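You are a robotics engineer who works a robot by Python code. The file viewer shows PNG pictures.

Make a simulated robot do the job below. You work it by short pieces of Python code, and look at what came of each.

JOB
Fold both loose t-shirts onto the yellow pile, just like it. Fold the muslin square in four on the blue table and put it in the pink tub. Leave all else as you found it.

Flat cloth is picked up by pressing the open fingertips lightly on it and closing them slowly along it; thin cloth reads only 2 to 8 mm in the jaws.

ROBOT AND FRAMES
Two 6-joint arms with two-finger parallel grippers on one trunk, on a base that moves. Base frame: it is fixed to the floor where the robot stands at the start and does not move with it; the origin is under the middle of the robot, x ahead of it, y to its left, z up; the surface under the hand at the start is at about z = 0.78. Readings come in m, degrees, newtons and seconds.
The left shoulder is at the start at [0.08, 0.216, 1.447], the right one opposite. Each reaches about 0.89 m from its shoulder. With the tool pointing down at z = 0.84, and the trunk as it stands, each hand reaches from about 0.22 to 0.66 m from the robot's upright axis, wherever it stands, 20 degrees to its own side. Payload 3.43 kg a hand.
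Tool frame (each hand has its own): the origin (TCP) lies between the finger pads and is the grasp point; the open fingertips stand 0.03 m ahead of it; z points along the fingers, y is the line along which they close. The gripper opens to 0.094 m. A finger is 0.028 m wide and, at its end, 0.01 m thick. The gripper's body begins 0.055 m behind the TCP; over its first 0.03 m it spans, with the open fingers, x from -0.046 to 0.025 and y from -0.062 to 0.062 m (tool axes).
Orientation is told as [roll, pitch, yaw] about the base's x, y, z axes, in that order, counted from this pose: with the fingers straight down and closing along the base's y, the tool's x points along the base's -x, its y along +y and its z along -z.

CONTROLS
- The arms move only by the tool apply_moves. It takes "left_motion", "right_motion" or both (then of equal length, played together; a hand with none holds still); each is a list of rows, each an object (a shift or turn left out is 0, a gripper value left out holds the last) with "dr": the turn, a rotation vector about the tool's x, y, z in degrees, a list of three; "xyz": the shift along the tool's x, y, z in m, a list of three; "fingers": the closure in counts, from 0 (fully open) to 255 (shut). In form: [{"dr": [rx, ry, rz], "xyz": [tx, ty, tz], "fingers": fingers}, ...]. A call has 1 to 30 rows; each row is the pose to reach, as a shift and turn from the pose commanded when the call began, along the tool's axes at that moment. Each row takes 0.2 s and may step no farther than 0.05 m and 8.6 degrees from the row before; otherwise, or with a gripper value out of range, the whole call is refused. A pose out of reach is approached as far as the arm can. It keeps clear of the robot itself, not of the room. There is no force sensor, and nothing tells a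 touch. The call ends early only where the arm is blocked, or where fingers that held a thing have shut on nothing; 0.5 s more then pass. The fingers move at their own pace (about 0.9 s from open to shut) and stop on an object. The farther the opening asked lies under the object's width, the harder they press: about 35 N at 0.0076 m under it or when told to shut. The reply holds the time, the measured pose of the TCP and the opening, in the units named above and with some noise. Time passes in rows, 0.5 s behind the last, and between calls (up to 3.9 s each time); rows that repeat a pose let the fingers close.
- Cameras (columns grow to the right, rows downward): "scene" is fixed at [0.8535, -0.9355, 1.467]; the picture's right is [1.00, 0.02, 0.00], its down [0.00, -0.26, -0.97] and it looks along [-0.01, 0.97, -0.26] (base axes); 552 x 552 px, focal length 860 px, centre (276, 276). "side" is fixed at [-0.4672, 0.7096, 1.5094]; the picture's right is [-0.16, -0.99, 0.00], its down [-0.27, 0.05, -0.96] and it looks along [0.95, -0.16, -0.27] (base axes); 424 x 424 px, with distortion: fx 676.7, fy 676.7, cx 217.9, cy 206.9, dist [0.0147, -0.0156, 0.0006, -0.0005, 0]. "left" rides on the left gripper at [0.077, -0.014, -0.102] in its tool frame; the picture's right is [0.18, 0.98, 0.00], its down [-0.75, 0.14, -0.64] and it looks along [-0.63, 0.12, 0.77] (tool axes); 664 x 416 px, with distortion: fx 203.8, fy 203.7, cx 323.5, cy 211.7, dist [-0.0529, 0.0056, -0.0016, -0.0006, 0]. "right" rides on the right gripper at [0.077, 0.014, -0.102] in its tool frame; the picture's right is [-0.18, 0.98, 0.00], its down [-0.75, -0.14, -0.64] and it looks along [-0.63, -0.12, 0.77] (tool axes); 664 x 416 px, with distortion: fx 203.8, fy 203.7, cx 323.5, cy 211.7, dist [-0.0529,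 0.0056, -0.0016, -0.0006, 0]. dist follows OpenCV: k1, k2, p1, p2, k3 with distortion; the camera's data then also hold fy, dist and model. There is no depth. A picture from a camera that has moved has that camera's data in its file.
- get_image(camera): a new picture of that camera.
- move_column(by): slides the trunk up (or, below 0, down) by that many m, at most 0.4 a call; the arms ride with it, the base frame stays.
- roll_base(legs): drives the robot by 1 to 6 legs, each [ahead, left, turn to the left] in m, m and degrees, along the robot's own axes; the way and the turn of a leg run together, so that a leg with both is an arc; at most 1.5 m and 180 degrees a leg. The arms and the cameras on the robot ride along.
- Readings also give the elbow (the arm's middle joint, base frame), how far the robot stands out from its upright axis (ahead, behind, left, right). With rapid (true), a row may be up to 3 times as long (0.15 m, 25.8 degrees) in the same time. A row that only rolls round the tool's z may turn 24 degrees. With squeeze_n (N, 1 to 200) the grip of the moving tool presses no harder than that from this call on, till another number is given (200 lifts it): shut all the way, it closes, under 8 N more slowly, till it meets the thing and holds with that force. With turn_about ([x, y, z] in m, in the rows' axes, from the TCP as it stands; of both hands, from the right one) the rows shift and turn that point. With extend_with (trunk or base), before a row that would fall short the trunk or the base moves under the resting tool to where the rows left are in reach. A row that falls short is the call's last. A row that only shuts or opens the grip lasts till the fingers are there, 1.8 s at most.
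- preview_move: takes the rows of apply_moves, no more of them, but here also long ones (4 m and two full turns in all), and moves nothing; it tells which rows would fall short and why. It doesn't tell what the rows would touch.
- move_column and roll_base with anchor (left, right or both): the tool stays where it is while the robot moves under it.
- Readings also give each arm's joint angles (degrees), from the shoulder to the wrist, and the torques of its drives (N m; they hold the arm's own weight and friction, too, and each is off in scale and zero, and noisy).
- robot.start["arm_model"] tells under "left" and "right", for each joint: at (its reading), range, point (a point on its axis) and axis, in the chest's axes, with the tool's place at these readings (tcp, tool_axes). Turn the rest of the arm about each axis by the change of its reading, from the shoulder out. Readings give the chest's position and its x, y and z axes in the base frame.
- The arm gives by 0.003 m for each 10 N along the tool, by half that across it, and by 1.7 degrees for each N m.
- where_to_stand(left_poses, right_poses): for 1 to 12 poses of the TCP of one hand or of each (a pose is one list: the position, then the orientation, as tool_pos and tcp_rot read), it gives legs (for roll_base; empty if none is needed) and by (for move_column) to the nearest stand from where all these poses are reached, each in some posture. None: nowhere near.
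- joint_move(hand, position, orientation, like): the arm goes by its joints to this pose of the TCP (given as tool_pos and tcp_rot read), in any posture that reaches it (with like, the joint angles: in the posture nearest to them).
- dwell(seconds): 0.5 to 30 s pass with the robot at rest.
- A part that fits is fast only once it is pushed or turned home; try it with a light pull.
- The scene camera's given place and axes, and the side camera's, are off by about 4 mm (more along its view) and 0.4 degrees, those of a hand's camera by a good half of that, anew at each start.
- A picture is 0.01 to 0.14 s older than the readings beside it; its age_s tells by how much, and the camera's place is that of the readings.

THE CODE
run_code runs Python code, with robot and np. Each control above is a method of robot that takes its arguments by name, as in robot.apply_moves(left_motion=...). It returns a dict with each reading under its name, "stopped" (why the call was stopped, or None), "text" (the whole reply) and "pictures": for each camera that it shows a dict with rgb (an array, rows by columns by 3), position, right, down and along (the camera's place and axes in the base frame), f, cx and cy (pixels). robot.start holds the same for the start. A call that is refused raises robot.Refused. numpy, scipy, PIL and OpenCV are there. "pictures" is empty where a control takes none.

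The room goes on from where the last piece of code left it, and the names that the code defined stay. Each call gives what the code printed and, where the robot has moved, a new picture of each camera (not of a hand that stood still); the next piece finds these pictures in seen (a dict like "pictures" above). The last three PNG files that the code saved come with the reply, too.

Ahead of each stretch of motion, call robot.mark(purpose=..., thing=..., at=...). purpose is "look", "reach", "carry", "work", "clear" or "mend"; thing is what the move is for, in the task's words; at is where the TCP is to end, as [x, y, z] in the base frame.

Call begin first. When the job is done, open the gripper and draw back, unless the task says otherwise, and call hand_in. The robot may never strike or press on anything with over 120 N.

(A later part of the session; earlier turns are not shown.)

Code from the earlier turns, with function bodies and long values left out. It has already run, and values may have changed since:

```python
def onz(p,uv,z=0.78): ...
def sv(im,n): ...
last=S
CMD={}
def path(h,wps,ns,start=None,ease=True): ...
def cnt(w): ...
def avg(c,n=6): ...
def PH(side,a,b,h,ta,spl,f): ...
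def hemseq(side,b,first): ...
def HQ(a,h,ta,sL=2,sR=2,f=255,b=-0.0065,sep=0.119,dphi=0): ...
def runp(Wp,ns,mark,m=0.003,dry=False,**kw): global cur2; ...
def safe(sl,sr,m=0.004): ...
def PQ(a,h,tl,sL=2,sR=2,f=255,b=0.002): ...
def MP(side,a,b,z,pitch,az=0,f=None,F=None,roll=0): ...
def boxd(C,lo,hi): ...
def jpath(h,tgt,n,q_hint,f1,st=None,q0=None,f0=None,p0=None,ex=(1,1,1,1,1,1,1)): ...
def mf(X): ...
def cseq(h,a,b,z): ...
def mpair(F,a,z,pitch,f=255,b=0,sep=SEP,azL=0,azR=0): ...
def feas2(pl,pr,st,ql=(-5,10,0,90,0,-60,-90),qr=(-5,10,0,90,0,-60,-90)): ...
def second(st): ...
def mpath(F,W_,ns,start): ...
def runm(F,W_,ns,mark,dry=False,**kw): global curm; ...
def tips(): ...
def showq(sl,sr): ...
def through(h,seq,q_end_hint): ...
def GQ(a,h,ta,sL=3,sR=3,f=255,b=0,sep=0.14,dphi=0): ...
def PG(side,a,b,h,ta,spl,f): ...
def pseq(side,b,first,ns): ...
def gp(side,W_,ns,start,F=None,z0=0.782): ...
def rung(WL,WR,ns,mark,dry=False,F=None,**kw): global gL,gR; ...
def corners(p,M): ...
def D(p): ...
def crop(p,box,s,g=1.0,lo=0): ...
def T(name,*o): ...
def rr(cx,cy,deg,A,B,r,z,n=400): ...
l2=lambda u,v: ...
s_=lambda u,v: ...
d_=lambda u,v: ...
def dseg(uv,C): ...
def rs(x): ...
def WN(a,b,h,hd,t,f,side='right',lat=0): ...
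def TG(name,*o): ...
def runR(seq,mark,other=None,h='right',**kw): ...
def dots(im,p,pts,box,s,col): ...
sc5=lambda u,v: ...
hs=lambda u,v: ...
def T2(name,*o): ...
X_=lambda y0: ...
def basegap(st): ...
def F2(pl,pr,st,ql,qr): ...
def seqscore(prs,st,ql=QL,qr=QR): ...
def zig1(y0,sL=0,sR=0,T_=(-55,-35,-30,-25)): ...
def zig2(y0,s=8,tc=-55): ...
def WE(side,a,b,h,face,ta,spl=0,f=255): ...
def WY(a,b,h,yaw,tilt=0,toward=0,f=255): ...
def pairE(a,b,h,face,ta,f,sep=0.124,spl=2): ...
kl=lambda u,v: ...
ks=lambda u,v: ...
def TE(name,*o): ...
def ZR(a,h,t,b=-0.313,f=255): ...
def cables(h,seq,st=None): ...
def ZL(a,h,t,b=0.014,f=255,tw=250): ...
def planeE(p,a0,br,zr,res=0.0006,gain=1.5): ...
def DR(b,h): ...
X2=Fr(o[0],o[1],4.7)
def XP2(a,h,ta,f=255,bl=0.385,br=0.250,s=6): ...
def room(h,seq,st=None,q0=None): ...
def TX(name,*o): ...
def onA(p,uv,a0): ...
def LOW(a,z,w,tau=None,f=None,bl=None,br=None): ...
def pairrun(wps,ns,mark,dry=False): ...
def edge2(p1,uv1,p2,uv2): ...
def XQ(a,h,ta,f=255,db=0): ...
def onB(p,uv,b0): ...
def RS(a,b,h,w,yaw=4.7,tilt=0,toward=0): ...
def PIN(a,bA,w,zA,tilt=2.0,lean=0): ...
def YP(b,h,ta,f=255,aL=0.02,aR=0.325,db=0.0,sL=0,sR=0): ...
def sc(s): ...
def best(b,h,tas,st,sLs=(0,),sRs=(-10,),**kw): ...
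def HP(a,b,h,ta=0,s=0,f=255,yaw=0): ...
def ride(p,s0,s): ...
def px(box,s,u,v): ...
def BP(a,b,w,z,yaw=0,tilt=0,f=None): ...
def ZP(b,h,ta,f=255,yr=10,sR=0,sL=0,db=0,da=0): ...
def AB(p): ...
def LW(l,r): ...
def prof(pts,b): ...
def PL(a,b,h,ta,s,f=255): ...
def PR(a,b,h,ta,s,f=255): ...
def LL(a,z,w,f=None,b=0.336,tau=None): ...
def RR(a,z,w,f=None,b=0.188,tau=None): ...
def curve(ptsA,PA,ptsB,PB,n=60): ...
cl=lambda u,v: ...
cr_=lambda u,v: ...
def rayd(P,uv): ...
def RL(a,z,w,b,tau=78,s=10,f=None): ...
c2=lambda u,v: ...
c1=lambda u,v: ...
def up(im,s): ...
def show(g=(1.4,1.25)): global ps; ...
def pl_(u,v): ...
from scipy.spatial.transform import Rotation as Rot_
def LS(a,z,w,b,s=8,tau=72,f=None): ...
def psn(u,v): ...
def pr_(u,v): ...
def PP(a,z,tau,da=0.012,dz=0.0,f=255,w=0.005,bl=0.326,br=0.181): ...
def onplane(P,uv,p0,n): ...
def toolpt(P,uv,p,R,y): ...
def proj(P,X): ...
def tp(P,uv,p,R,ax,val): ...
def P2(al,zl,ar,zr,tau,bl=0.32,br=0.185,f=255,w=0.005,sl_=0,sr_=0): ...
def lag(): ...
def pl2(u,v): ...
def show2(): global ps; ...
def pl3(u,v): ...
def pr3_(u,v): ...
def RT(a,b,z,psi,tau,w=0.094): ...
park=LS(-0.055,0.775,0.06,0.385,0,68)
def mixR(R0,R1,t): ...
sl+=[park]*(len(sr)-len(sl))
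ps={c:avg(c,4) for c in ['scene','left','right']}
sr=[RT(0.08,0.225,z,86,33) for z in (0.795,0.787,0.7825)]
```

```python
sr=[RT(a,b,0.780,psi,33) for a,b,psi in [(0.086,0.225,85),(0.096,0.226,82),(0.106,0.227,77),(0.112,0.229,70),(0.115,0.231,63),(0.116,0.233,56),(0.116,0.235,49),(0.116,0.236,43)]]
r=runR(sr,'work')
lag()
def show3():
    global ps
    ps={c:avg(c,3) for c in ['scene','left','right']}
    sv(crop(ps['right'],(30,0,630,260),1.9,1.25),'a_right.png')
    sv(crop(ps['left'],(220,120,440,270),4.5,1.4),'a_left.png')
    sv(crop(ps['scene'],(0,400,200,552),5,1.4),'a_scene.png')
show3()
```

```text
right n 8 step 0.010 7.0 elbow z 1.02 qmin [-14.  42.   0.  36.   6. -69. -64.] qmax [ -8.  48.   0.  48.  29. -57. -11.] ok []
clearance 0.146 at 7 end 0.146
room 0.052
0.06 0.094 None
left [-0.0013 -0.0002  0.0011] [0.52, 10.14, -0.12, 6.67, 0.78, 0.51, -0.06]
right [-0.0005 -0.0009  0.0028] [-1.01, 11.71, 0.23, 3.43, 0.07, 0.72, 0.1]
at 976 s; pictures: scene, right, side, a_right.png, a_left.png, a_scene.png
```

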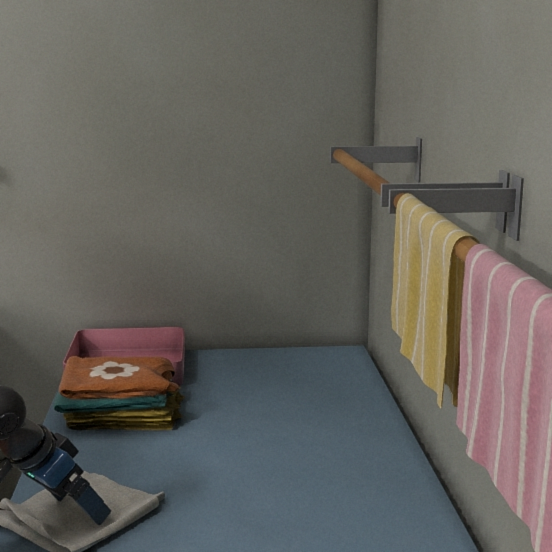

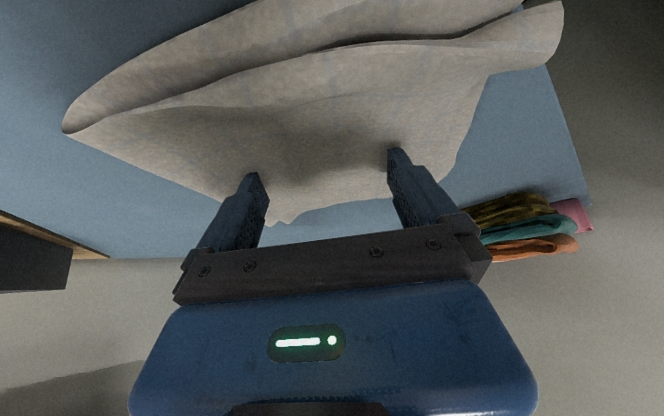

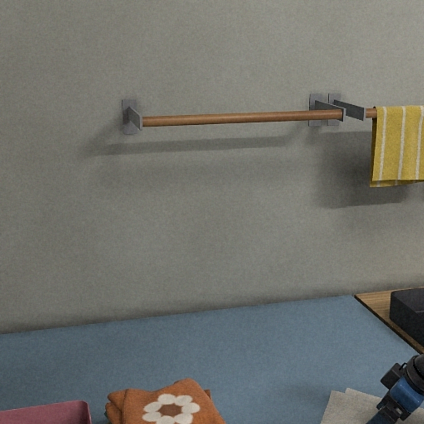

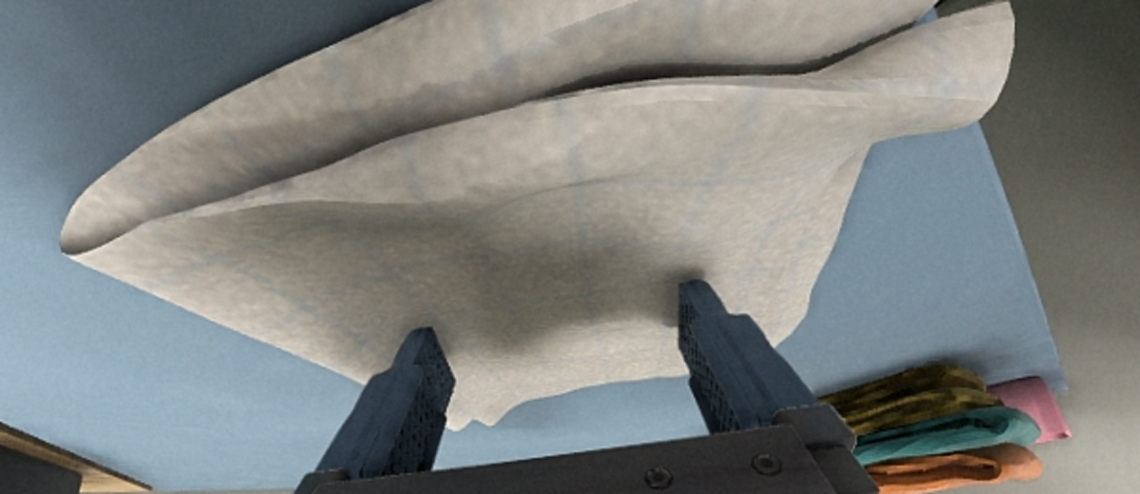

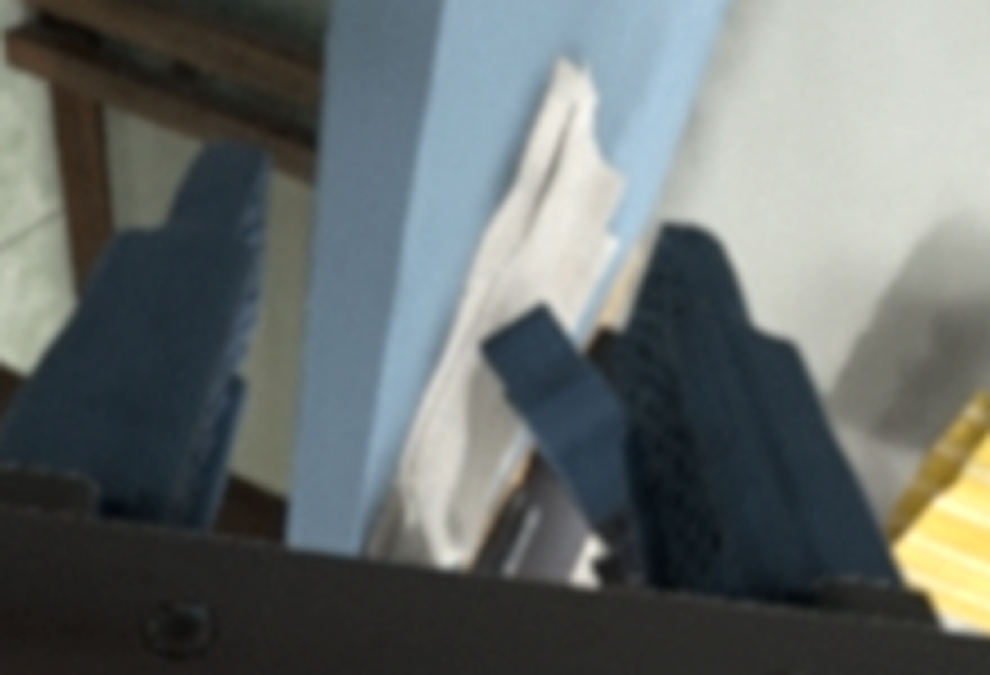

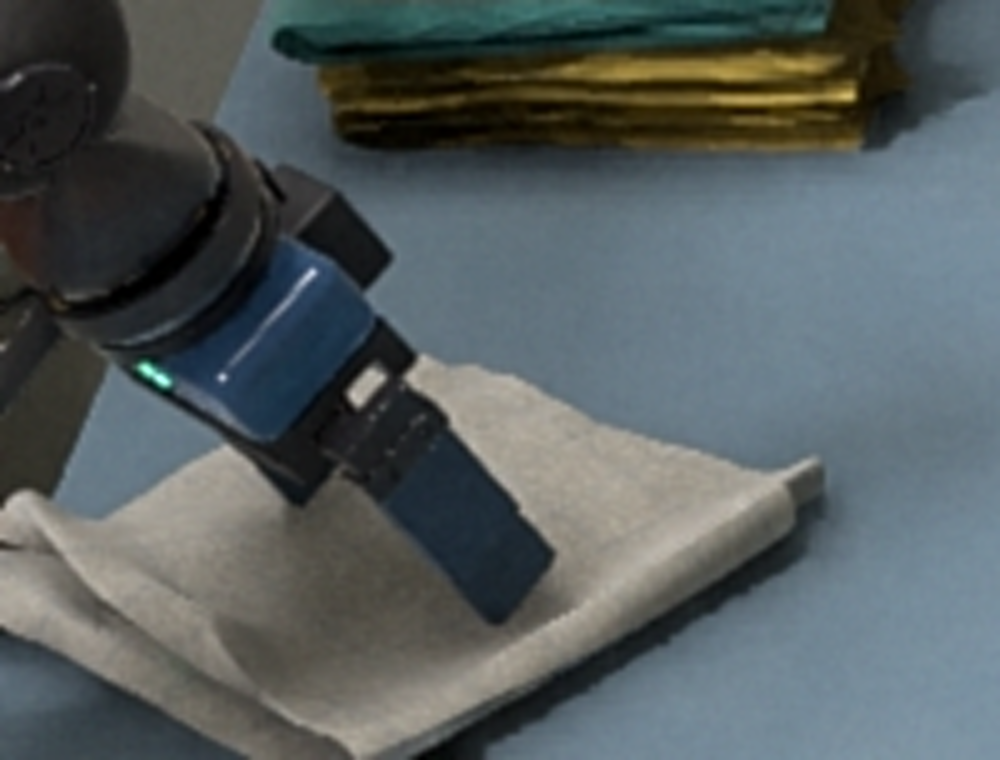

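```python
sr=[RT(0.116,b,0.780,psi,33) for b,psi in [(0.237,38),(0.238,31),(0.239,23),(0.24,15),(0.24,7),(0.24,0),(0.24,-4)]]
sr+=[RT(0.116,0.24,0.790,-4,33),RT(0.116,0.24,0.803,-1,33)]
sr+=[RT(0.116,0.24,z,psi,33) for z,psi in [(0.809,7),(0.812,15.3),(0.813,23.6),(0.813,32),(0.813,40.3),(0.813,48.6),(0.813,57),(0.812,65.3),(0.810,73.6),(0.805,81),(0.797,85)]]
r=runR(sr,'work')
lag();show3()
```

```text
right n 20 step 0.013 8.4 elbow z 1.02 qmin [-23.  41.   0.  12. -28. -66. -71.] qmax [ -8.  61.   0.  55.  32. -57.  57.] BAD [(19, np.float64(0.002), np.float64(0.5))]
clearance 0.088 at 6 end 0.175
room 0.052
left [-0.0013 -0.0002  0.0011] [0.52, 10.14, -0.12, 6.67, 0.78, 0.51, -0.06]
right [-0.0005 -0.0009  0.0028] [-1.01, 11.71, 0.23, 3.43, 0.07, 0.72, 0.1]
at 976 s; pictures: a_right.png, a_left.png, a_scene.png
```

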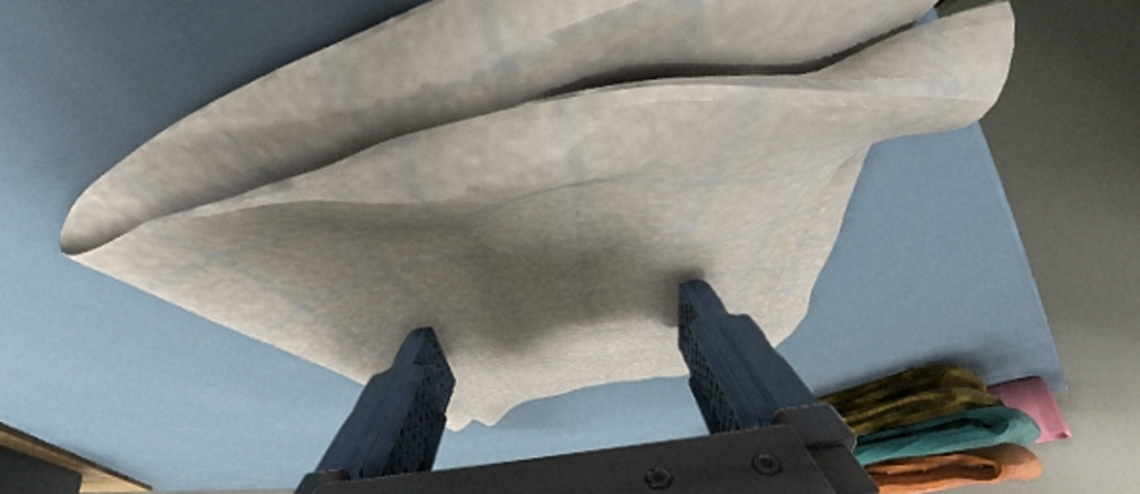

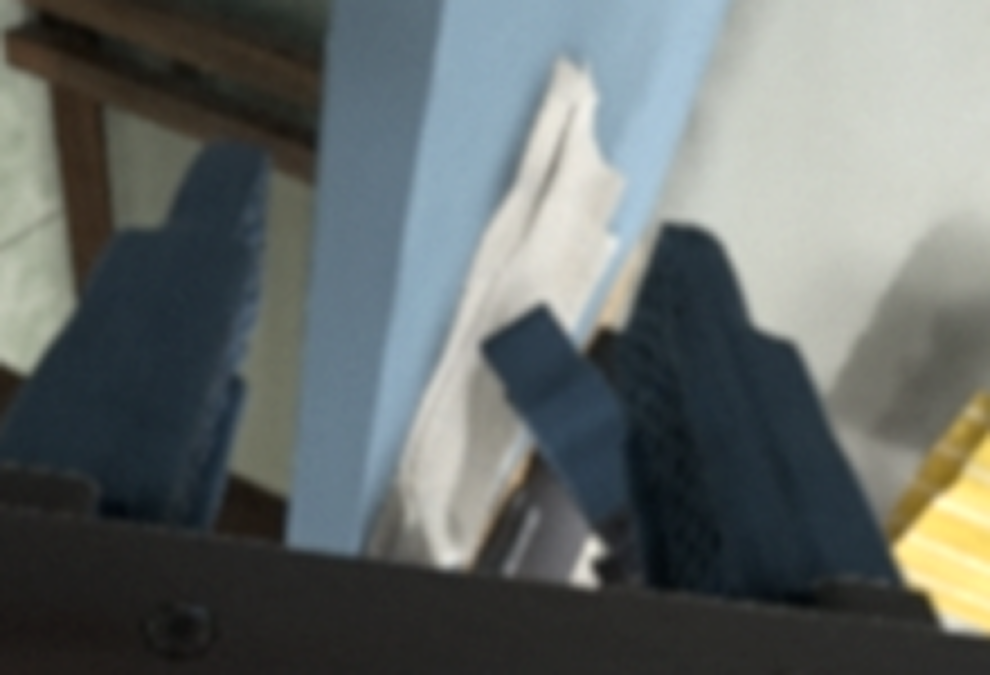

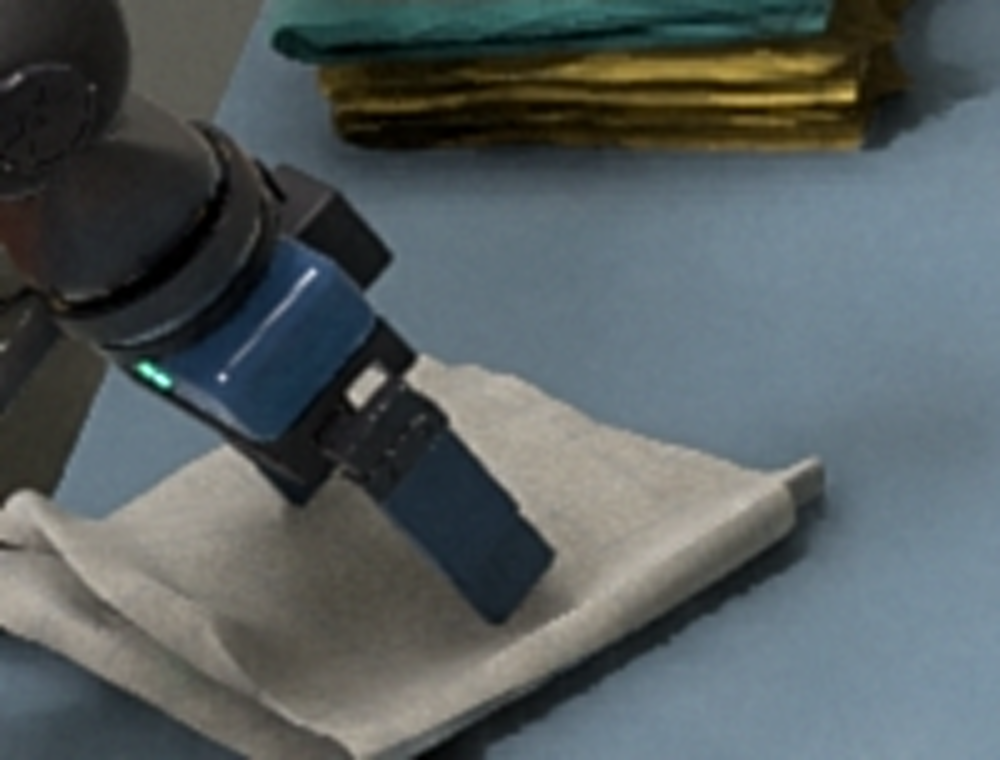

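```python
sr=[RT(a,b,0.780,psi,33) for a,b,psi in [(0.116,0.235,38),(0.115,0.233,30),(0.113,0.231,22),(0.111,0.229,14),(0.109,0.227,6),(0.107,0.226,-2),(0.106,0.225,-9),(0.105,0.225,-14)]]
sr+=[RT(0.105,0.225,0.790,-14,33),RT(0.105,0.225,0.803,-11,33)]
sr+=[RT(0.105,0.225,z,psi,33) for z,psi in [(0.809,-3),(0.812,5.3),(0.813,13.6),(0.813,22),(0.813,30.3),(0.813,38.6),(0.813,47),(0.812,55.3),(0.810,63.6),(0.805,71.5),(0.797,76)]]
r=runR(sr,'work')
lag();show3()
```

```text
right n 21 step 0.013 8.4 elbow z 1.00 qmin [-24.  37.   0.  27. -31. -70. -53.] qmax [ -8.  52.   0.  62.  26. -57.  67.] ok []
clearance 0.079 at 7 end 0.175
room 0.052
0.06 0.094 None
left [-0.0008 -0.      0.0006] [0.53, 10.48, -0.01, 6.66, 0.78, 0.51, -0.05]
right [-0.0009 -0.0008  0.0005] [-1.44, 12.99, 0.71, 4.55, 0.46, 0.54, 0.05]
at 981 s; pictures: scene, right, side, a_right.png, a_left.png, a_scene.png
```

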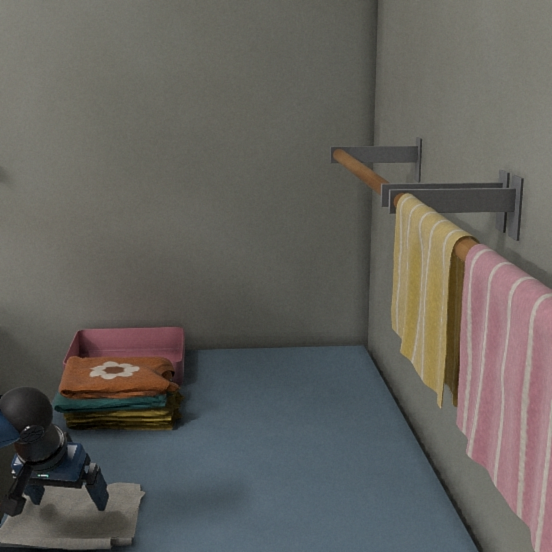

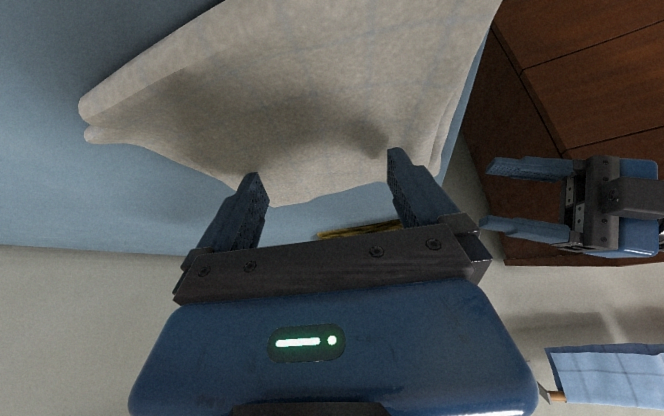

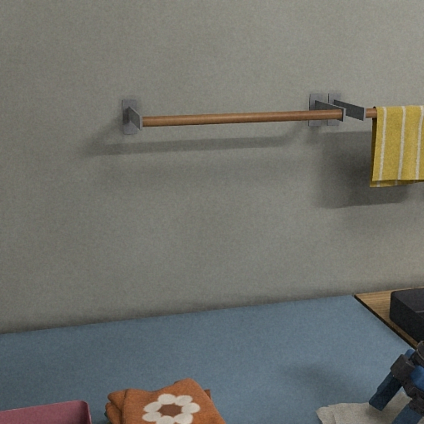

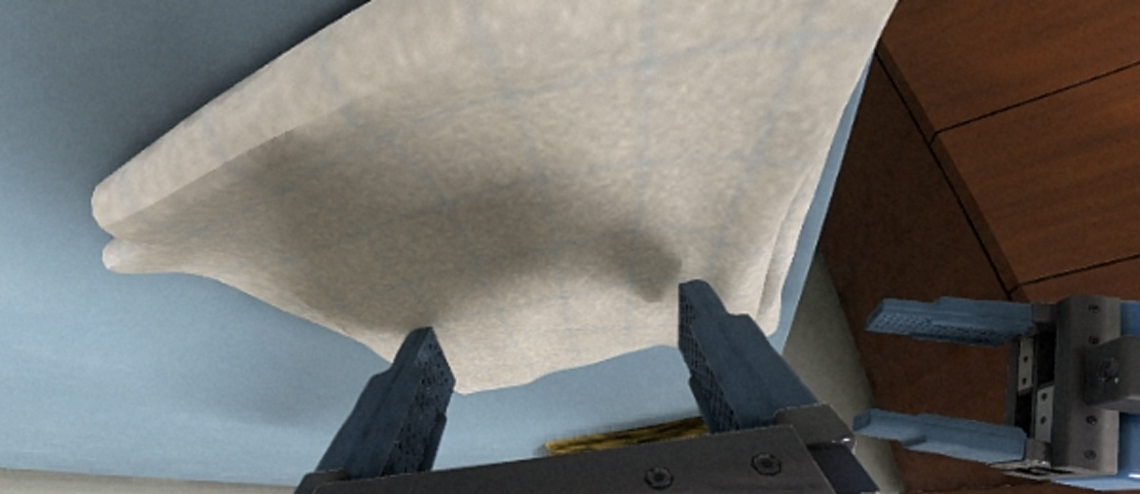

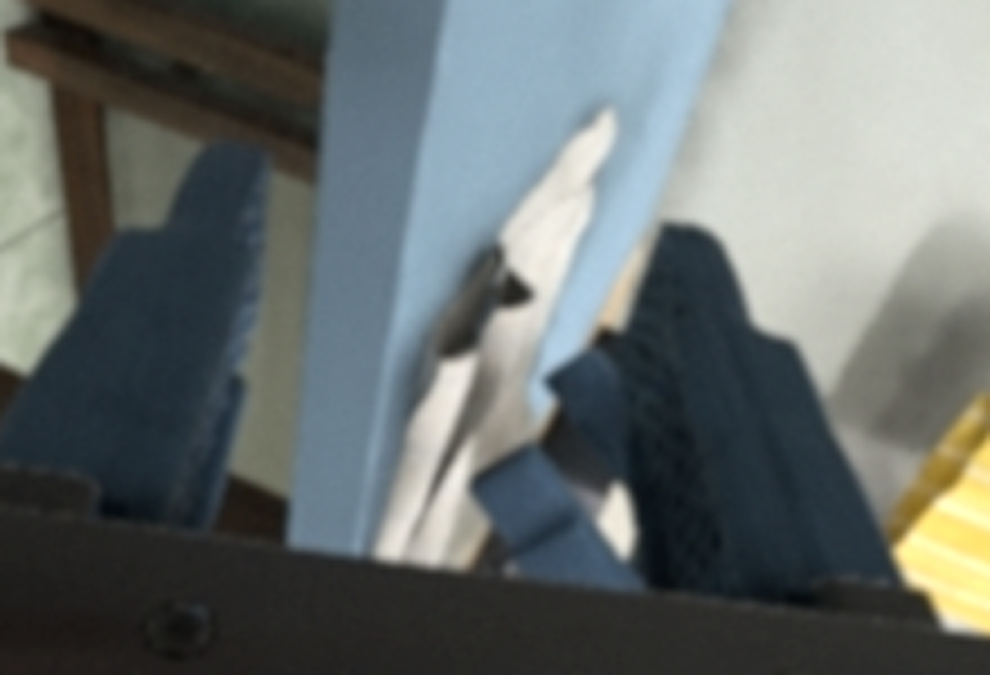

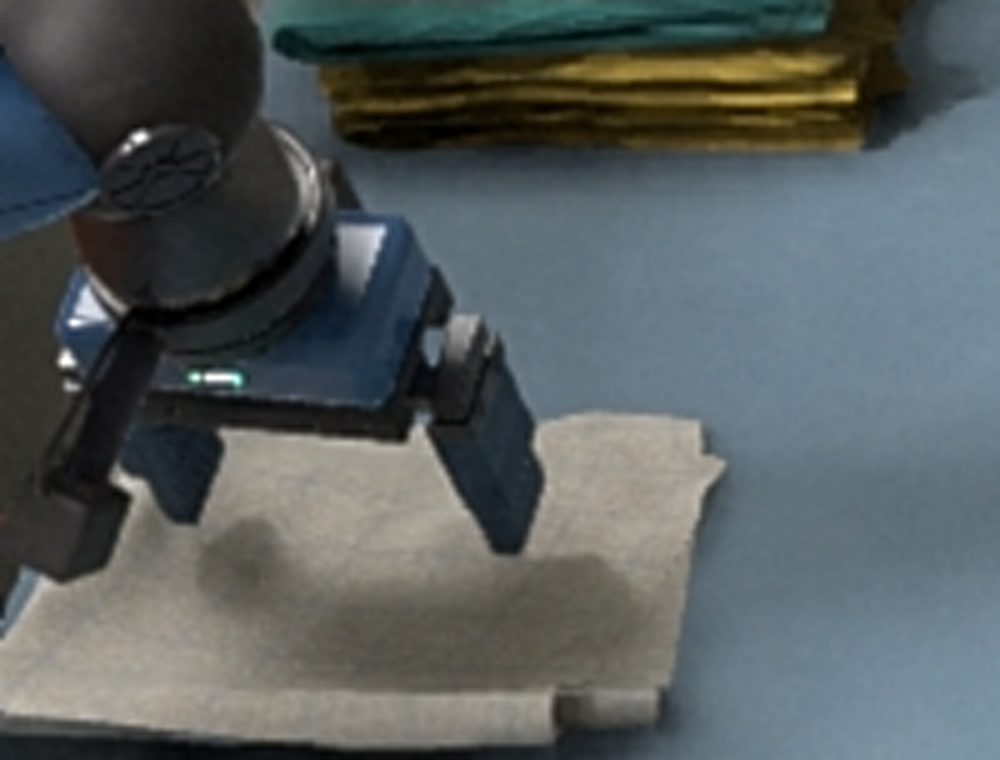

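```python
sr=[RT(0.105,0.225,0.787,76,33),RT(0.105,0.225,0.781,76,33),RT(0.105,0.225,0.780,76,33)]
sr+=[RT(a,b,0.780,psi,33) for a,b,psi in [(0.106,0.226,72),(0.108,0.228,64),(0.110,0.230,56),(0.111,0.232,48),(0.111,0.234,40),(0.110,0.236,32),(0.107,0.239,24),(0.102,0.242,16),(0.095,0.245,8),(0.086,0.248,1),(0.076,0.25,-3),(0.068,0.25,-4)]]
r=runR(sr,'work')
lag();show3()
sv(crop(ps['right'],(0,0,664,260),1.7,1.25),'a_right.png')
```

```text
right n 15 step 0.010 8.0 elbow z 1.02 qmin [-27.  40.   0.  39. -27. -68. -55.] qmax [ -8.  47.   0.  51.  27. -58.  56.] ok []
clearance 0.064 at 14 end 0.064
room 0.052
0.06 0.094 None
left [-0.0012 -0.0001  0.001 ] [0.43, 10.33, -0.05, 6.71, 0.69, 0.54, -0.02]
right [ 0.0001 -0.0006  0.0029] [-1.51, 11.06, 0.28, 2.59, -0.2, 0.38, 0.16]
at 984 s; pictures: scene, right, side, a_left.png, a_scene.png, a_right.png
```

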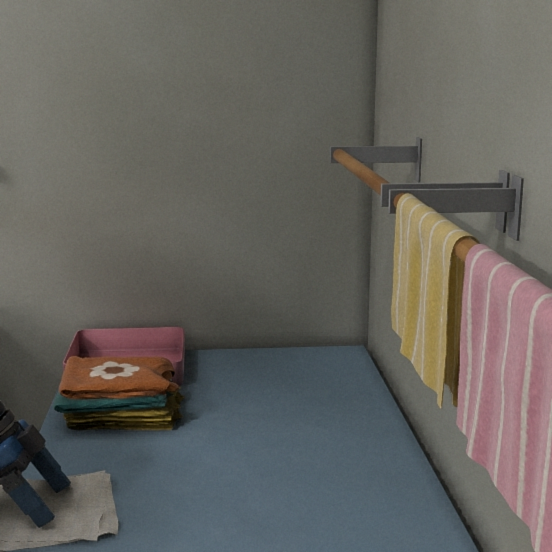

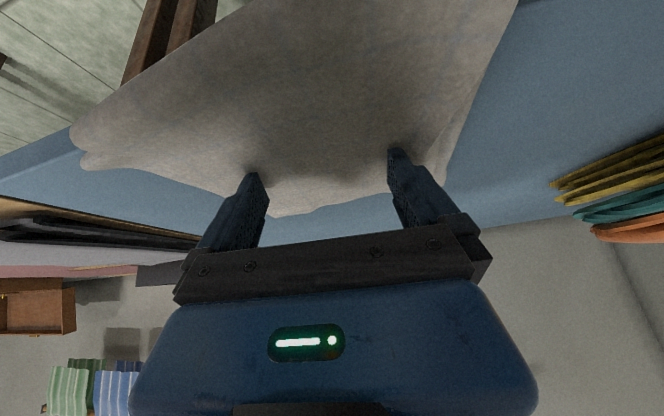

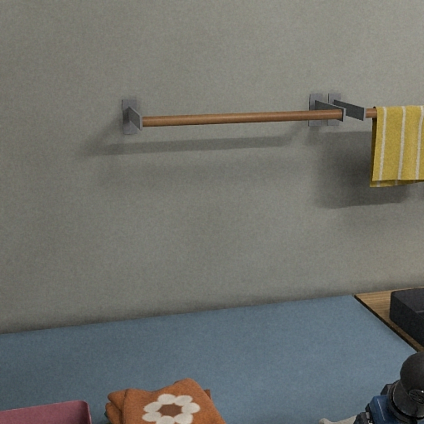

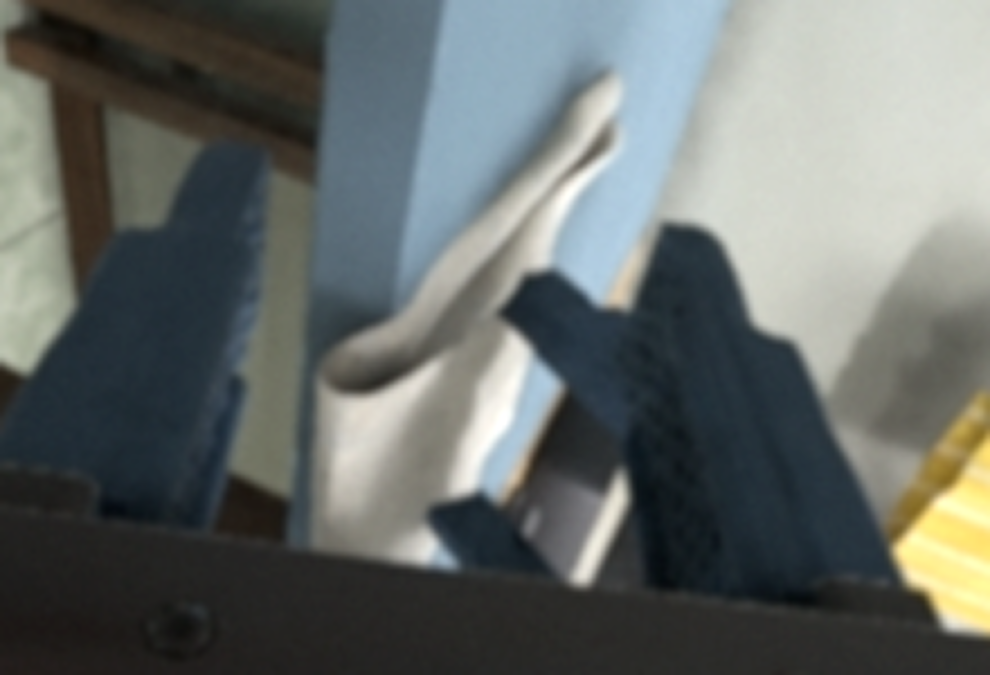

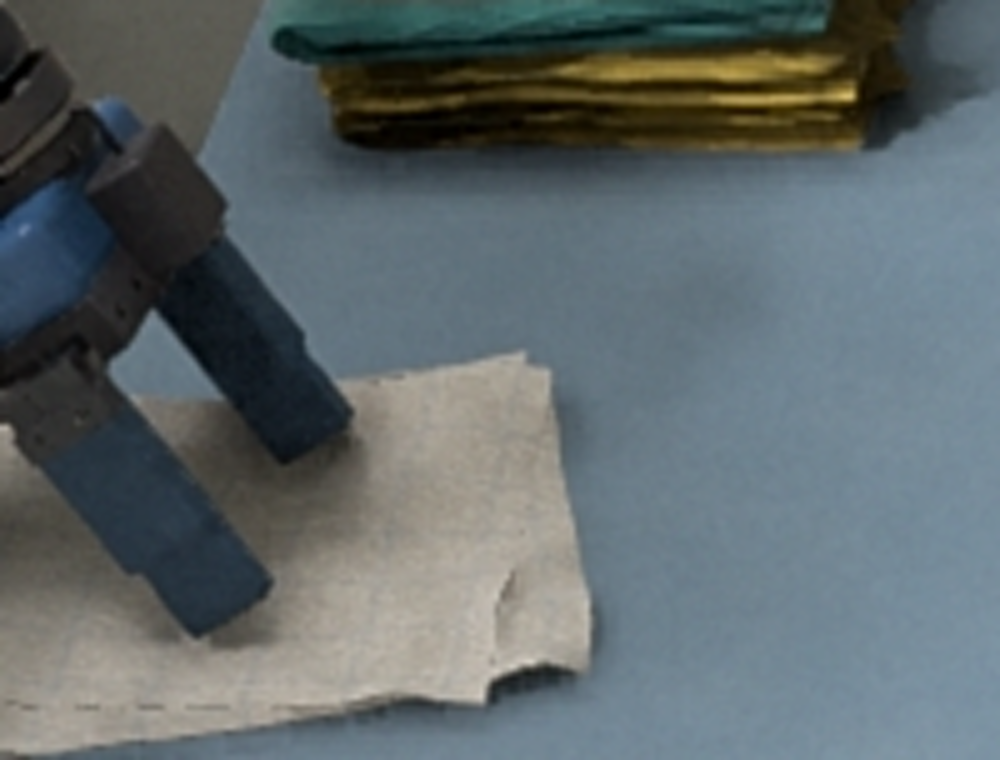

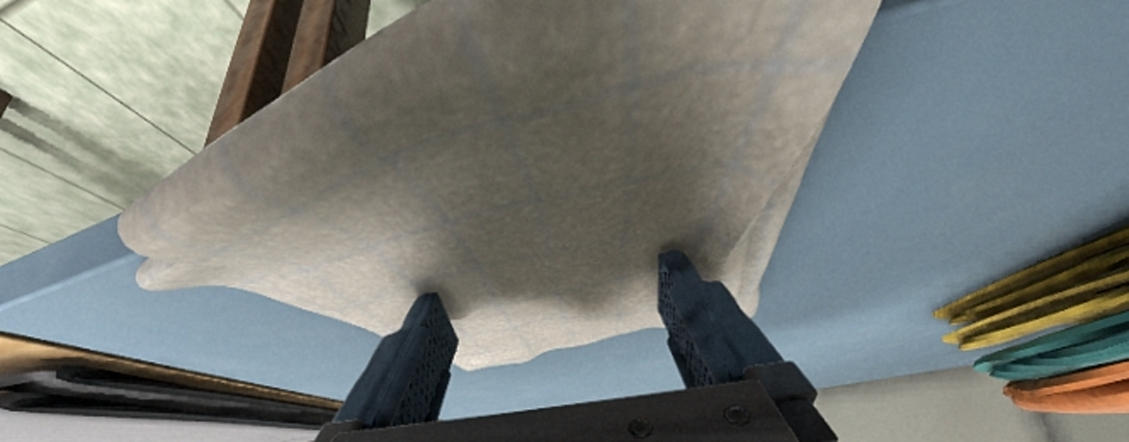

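```python
L_=ps['left'];R_=ps['right'];S_=ps['scene']
for nm,(u,v) in dict(Bout=(120,225),Bout2=(135,255),Bin=(137,280),f1=(205,148),f2=(320,70),f3=(428,0),side=(880,0),side2=(820,130)).items():
    print(nm,[np.round(AB(onz(R_,(u/1.7,v/1.7),z)[0]),3) for z in (0.778,0.785,0.792)])
def pl4(u,v): return px((220,120),4.5,u,v)
for nm,uv in dict(O=(320,375),Otop=(345,395),Obot=(340,345),A12=(612,72),A34=(618,125),fold=(320,520)).items():
    print(nm,[np.round(onA(L_,pl4(*uv),a0),3) for a0 in (-0.015,-0.022,-0.03)],[np.round(AB(onz(L_,pl4(*uv),z)[0]),3) for z in (0.785,0.795)])
for nm,(u,v) in dict(L4c=(486,703),L3c=(588,672),A12=(524,352),A34=(550,370),Bin=(0,755)).items():
    print(nm,[np.round(AB(onz(S_,psn(u,v),z)[0]),3) for z in (0.783,0.79,0.797)])
sv(crop(avg('scene',10),(40,455,140,552),9,1.5),'a_scene.png')
```

```text
Bout [array([-0.006,  0.136,  0.778]), array([-0.01 ,  0.148,  0.785]), array([-0.014,  0.16 ,  0.792])]
Bout2 [array([0.005, 0.122, 0.778]), array([-0.   ,  0.135,  0.785]), array([-0.006,  0.148,  0.792])]
Bin [array([0.015, 0.104, 0.778]), array([0.009, 0.119, 0.785]), array([0.003, 0.134, 0.792])]
f1 [array([-0.015,  0.186,  0.778]), array([-0.018,  0.193,  0.785]), array([-0.022,  0.201,  0.792])]
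f2 [array([-0.02 ,  0.225,  0.778]), array([-0.023,  0.229,  0.785]), array([-0.026,  0.233,  0.792])]
f3 [array([-0.024,  0.251,  0.778]), array([-0.026,  0.253,  0.785]), array([-0.029,  0.255,  0.792])]
side [array([-0.001,  0.337,  0.778]), array([-0.006,  0.331,  0.785]), array([-0.011,  0.326,  0.792])]
side2 [array([0.03 , 0.34 , 0.778]), array([0.022, 0.334, 0.785]), array([0.015, 0.328, 0.792])]
O [array([-0.015,  0.32 ,  0.764]), array([-0.022,  0.327,  0.768]), array([-0.03 ,  0.335,  0.772])] [array([-0.058,  0.362,  0.785]), array([-0.079,  0.382,  0.795])]
Otop [array([-0.015,  0.317,  0.772]), array([-0.022,  0.324,  0.775]), array([-0.03 ,  0.332,  0.778])] [array([-0.046,  0.348,  0.785]), array([-0.069,  0.37 ,  0.795])]
Obot [array([-0.015,  0.332,  0.769]), array([-0.022,  0.338,  0.772]), array([-0.03 ,  0.345,  0.776])] [array([-0.051,  0.364,  0.785]), array([-0.073,  0.384,  0.795])]
A12 [array([-0.015,  0.413,  0.812]), array([-0.022,  0.416,  0.814]), array([-0.03 ,  0.418,  0.815])] [array([0.149, 0.352, 0.785]), array([0.089, 0.374, 0.795])]
A34 [array([-0.015,  0.405,  0.816]), array([-0.022,  0.408,  0.817]), array([-0.03 ,  0.411,  0.818])] [array([0.202, 0.313, 0.785]), array([0.132, 0.342, 0.795])]
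fold [array([-0.015,  0.268,  0.769]), array([-0.022,  0.277,  0.772]), array([-0.03 ,  0.287,  0.776])] [array([-0.05 ,  0.314,  0.785]), array([-0.073,  0.343,  0.795])]
L4c [array([0.155, 0.159, 0.783]), array([0.157, 0.148, 0.79 ]), array([0.159, 0.136, 0.797])]
L3c [array([0.183, 0.174, 0.783]), array([0.184, 0.162, 0.79 ]), array([0.186, 0.151, 0.797])]
A12 [array([0.139, 0.378, 0.783]), array([0.142, 0.364, 0.79 ]), array([0.143, 0.351, 0.797])]
A34 [array([0.15 , 0.365, 0.783]), array([0.152, 0.351, 0.79 ]), array([0.154, 0.337, 0.797])]
Bin [array([0.021, 0.141, 0.783]), array([0.024, 0.13 , 0.79 ]), array([0.027, 0.118, 0.797])]
at 984 s; pictures: a_scene.png
```

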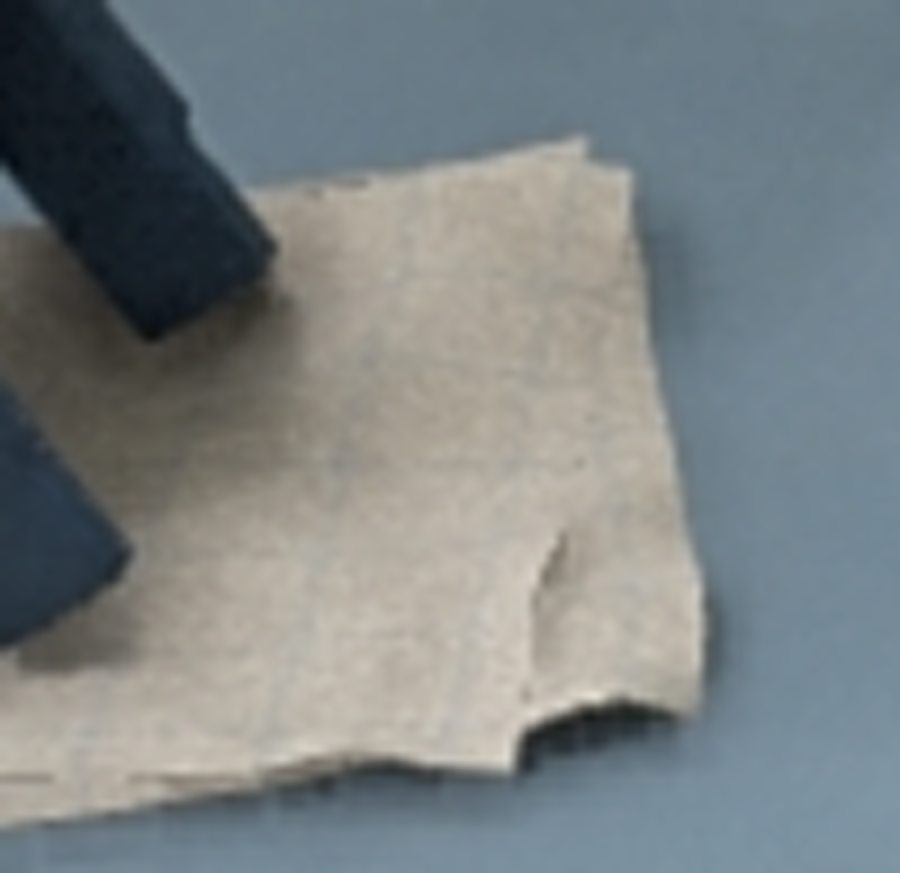

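```python
sr=[RT(0.066,0.25,0.780,-7,33),RT(0.064,0.25,0.780,-10,33),RT(0.064,0.25,0.780,-10,33),RT(0.064,0.25,0.792,-10,33)]
A0=RT(0.055,0.245,0.815,-9,35); A2=RL(-0.048,0.765,0.06,0.18,tau=72,s=0); A3=RL(-0.036,0.753,0.055,0.18,tau=72,s=0)
print(np.degrees(Rot_.from_matrix(A0[1].T@A2[1]).magnitude()))
A1=(np.r_[X2.o-0.045*X2.a+0.195*X2.b,0.845],mixR(A0[1],A2[1],0.62),cnt(0.07))
sr+=path('right',[A0,A1,A2,A3],[2,8,5,2],start=sr[-1])
sl=[park]*12+path('left',[LS(-0.052,0.760,0.056,0.345,0,71),LS(-0.036,0.753,0.055,0.325,0,72)],[5,4])
print(len(sl),len(sr))
ok=safe(sl,sr); print(ok,cables('right',sr))
for p in sr[4:]:
    t=[p[0]+p[1]@np.array([x,y*(0.047*(1-p[2]/255)+0.01),0.03]) for x in (-0.014,0.014) for y in (-1,1)]
    print([tuple(np.round([AB(q)[0],q[2]],3)) for q in sorted(t,key=lambda q:q[2])[:1]],end=' ')
```

```text
101.08602023367162
21 21
left n 21 step 0.010 0.6 elbow z 0.91 qmin [  -4.    1.    0.   84.   47.  -37. -144.] qmax [   5.    3.    0.   90.   51.  -23. -140.] ok []
right n 21 step 0.016 7.8 elbow z 0.92 qmin [-41.   7.   0.  42. -72. -81.  -7.] qmax [-27.  45.   0.  83. -28. -60.  63.] ok []
clearance 0.046 at 13 end 0.055
room 0.046
True 0.055
[(np.float64(0.051), np.float64(0.807))] [(np.float64(0.046), np.float64(0.815))] [(np.float64(0.052), np.float64(0.81))] [(np.float64(0.038), np.float64(0.805))] [(np.float64(0.022), np.float64(0.801))] [(np.float64(0.006), np.float64(0.798))] [(np.float64(-0.009), np.float64(0.795))] [(np.float64(-0.022), np.float64(0.793))] [(np.float64(-0.033), np.float64(0.791))] [(np.float64(-0.04), np.float64(0.79))] [(np.float64(-0.045), np.float64(0.787))] [(np.float64(-0.049), np.float64(0.78))] [(np.float64(-0.052), np.float64(0.771))] [(np.float64(-0.053), np.float64(0.762))] [(np.float64(-0.051), np.float64(0.755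))] [(np.float64(-0.047), np.float64(0.749))] [(np.float64(-0.039), np.float64(0.744))]
at 984 s; pictures: scene, side
```

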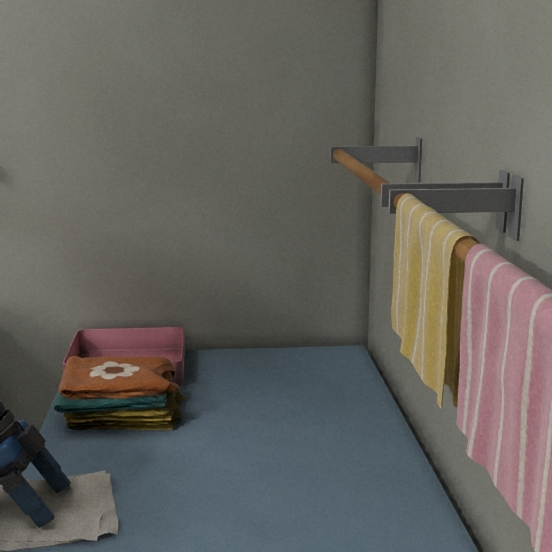

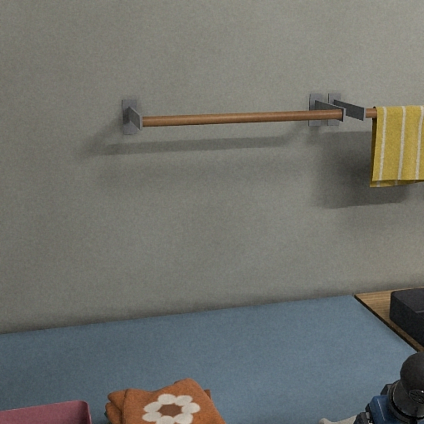

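```python
sr=[RT(0.066,0.25,0.780,-7,33),RT(0.064,0.25,0.780,-10,33),RT(0.064,0.25,0.780,-10,33),RT(0.064,0.25,0.794,-10,33)]
A0=RT(0.055,0.245,0.825,-9,35); A2=RL(-0.054,0.768,0.06,0.18,tau=72,s=0); A3=RL(-0.038,0.753,0.055,0.18,tau=72,s=0)
A1=(np.r_[X2.o-0.055*X2.a+0.195*X2.b,0.868],mixR(A0[1],A2[1],0.62),cnt(0.07))
sr+=path('right',[A0,A1,A2,A3],[2,8,5,2],start=sr[-1])
sl=[park]*12+path('left',[LS(-0.054,0.760,0.056,0.345,0,71),LS(-0.040,0.753,0.055,0.325,0,72)],[5,4])
low=[]
for p in sr[4:]:
    t=[p[0]+p[1]@np.array([x,y*(0.047*(1-p[2]/255)+0.01),0.03]) for x in (-0.014,0.014) for y in (-1,1)]
    q=min(t,key=lambda q:q[2]); low.append((round(float(AB(q)[0]),3),round(float(q[2]),3)))
print(low)
if all(z>0.806 or a<-0.037 for a,z in low): r=runR(sr,'reach',other=sl)
show()
```

```text
[(0.051, 0.813), (0.046, 0.825), (0.051, 0.823), (0.036, 0.82), (0.018, 0.818), (0.0, 0.816), (-0.017, 0.815), (-0.032, 0.814), (-0.043, 0.813), (-0.05, 0.813), (-0.054, 0.809), (-0.057, 0.797), (-0.059, 0.783), (-0.059, 0.769), (-0.057, 0.758), (-0.052, 0.75), (-0.041, 0.744)]
left n 21 step 0.010 0.6 elbow z 0.91 qmin [  -4.    0.    0.   85.   47.  -37. -144.] qmax [   5.    3.    0.   90.   51.  -24. -140.] ok []
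right n 21 step 0.020 7.8 elbow z 0.91 qmin [-42.   7.   0.  42. -72. -84.  -8.] qmax [-27.  45.   0.  87. -28. -60.  63.] ok []
clearance 0.049 at 14 end 0.055
room 0.046
0.057 0.0549 None
0.057 0.0549 None
at 989 s; pictures: scene, right, left, side, a_left.png, a_right.png, a_scene.png
```

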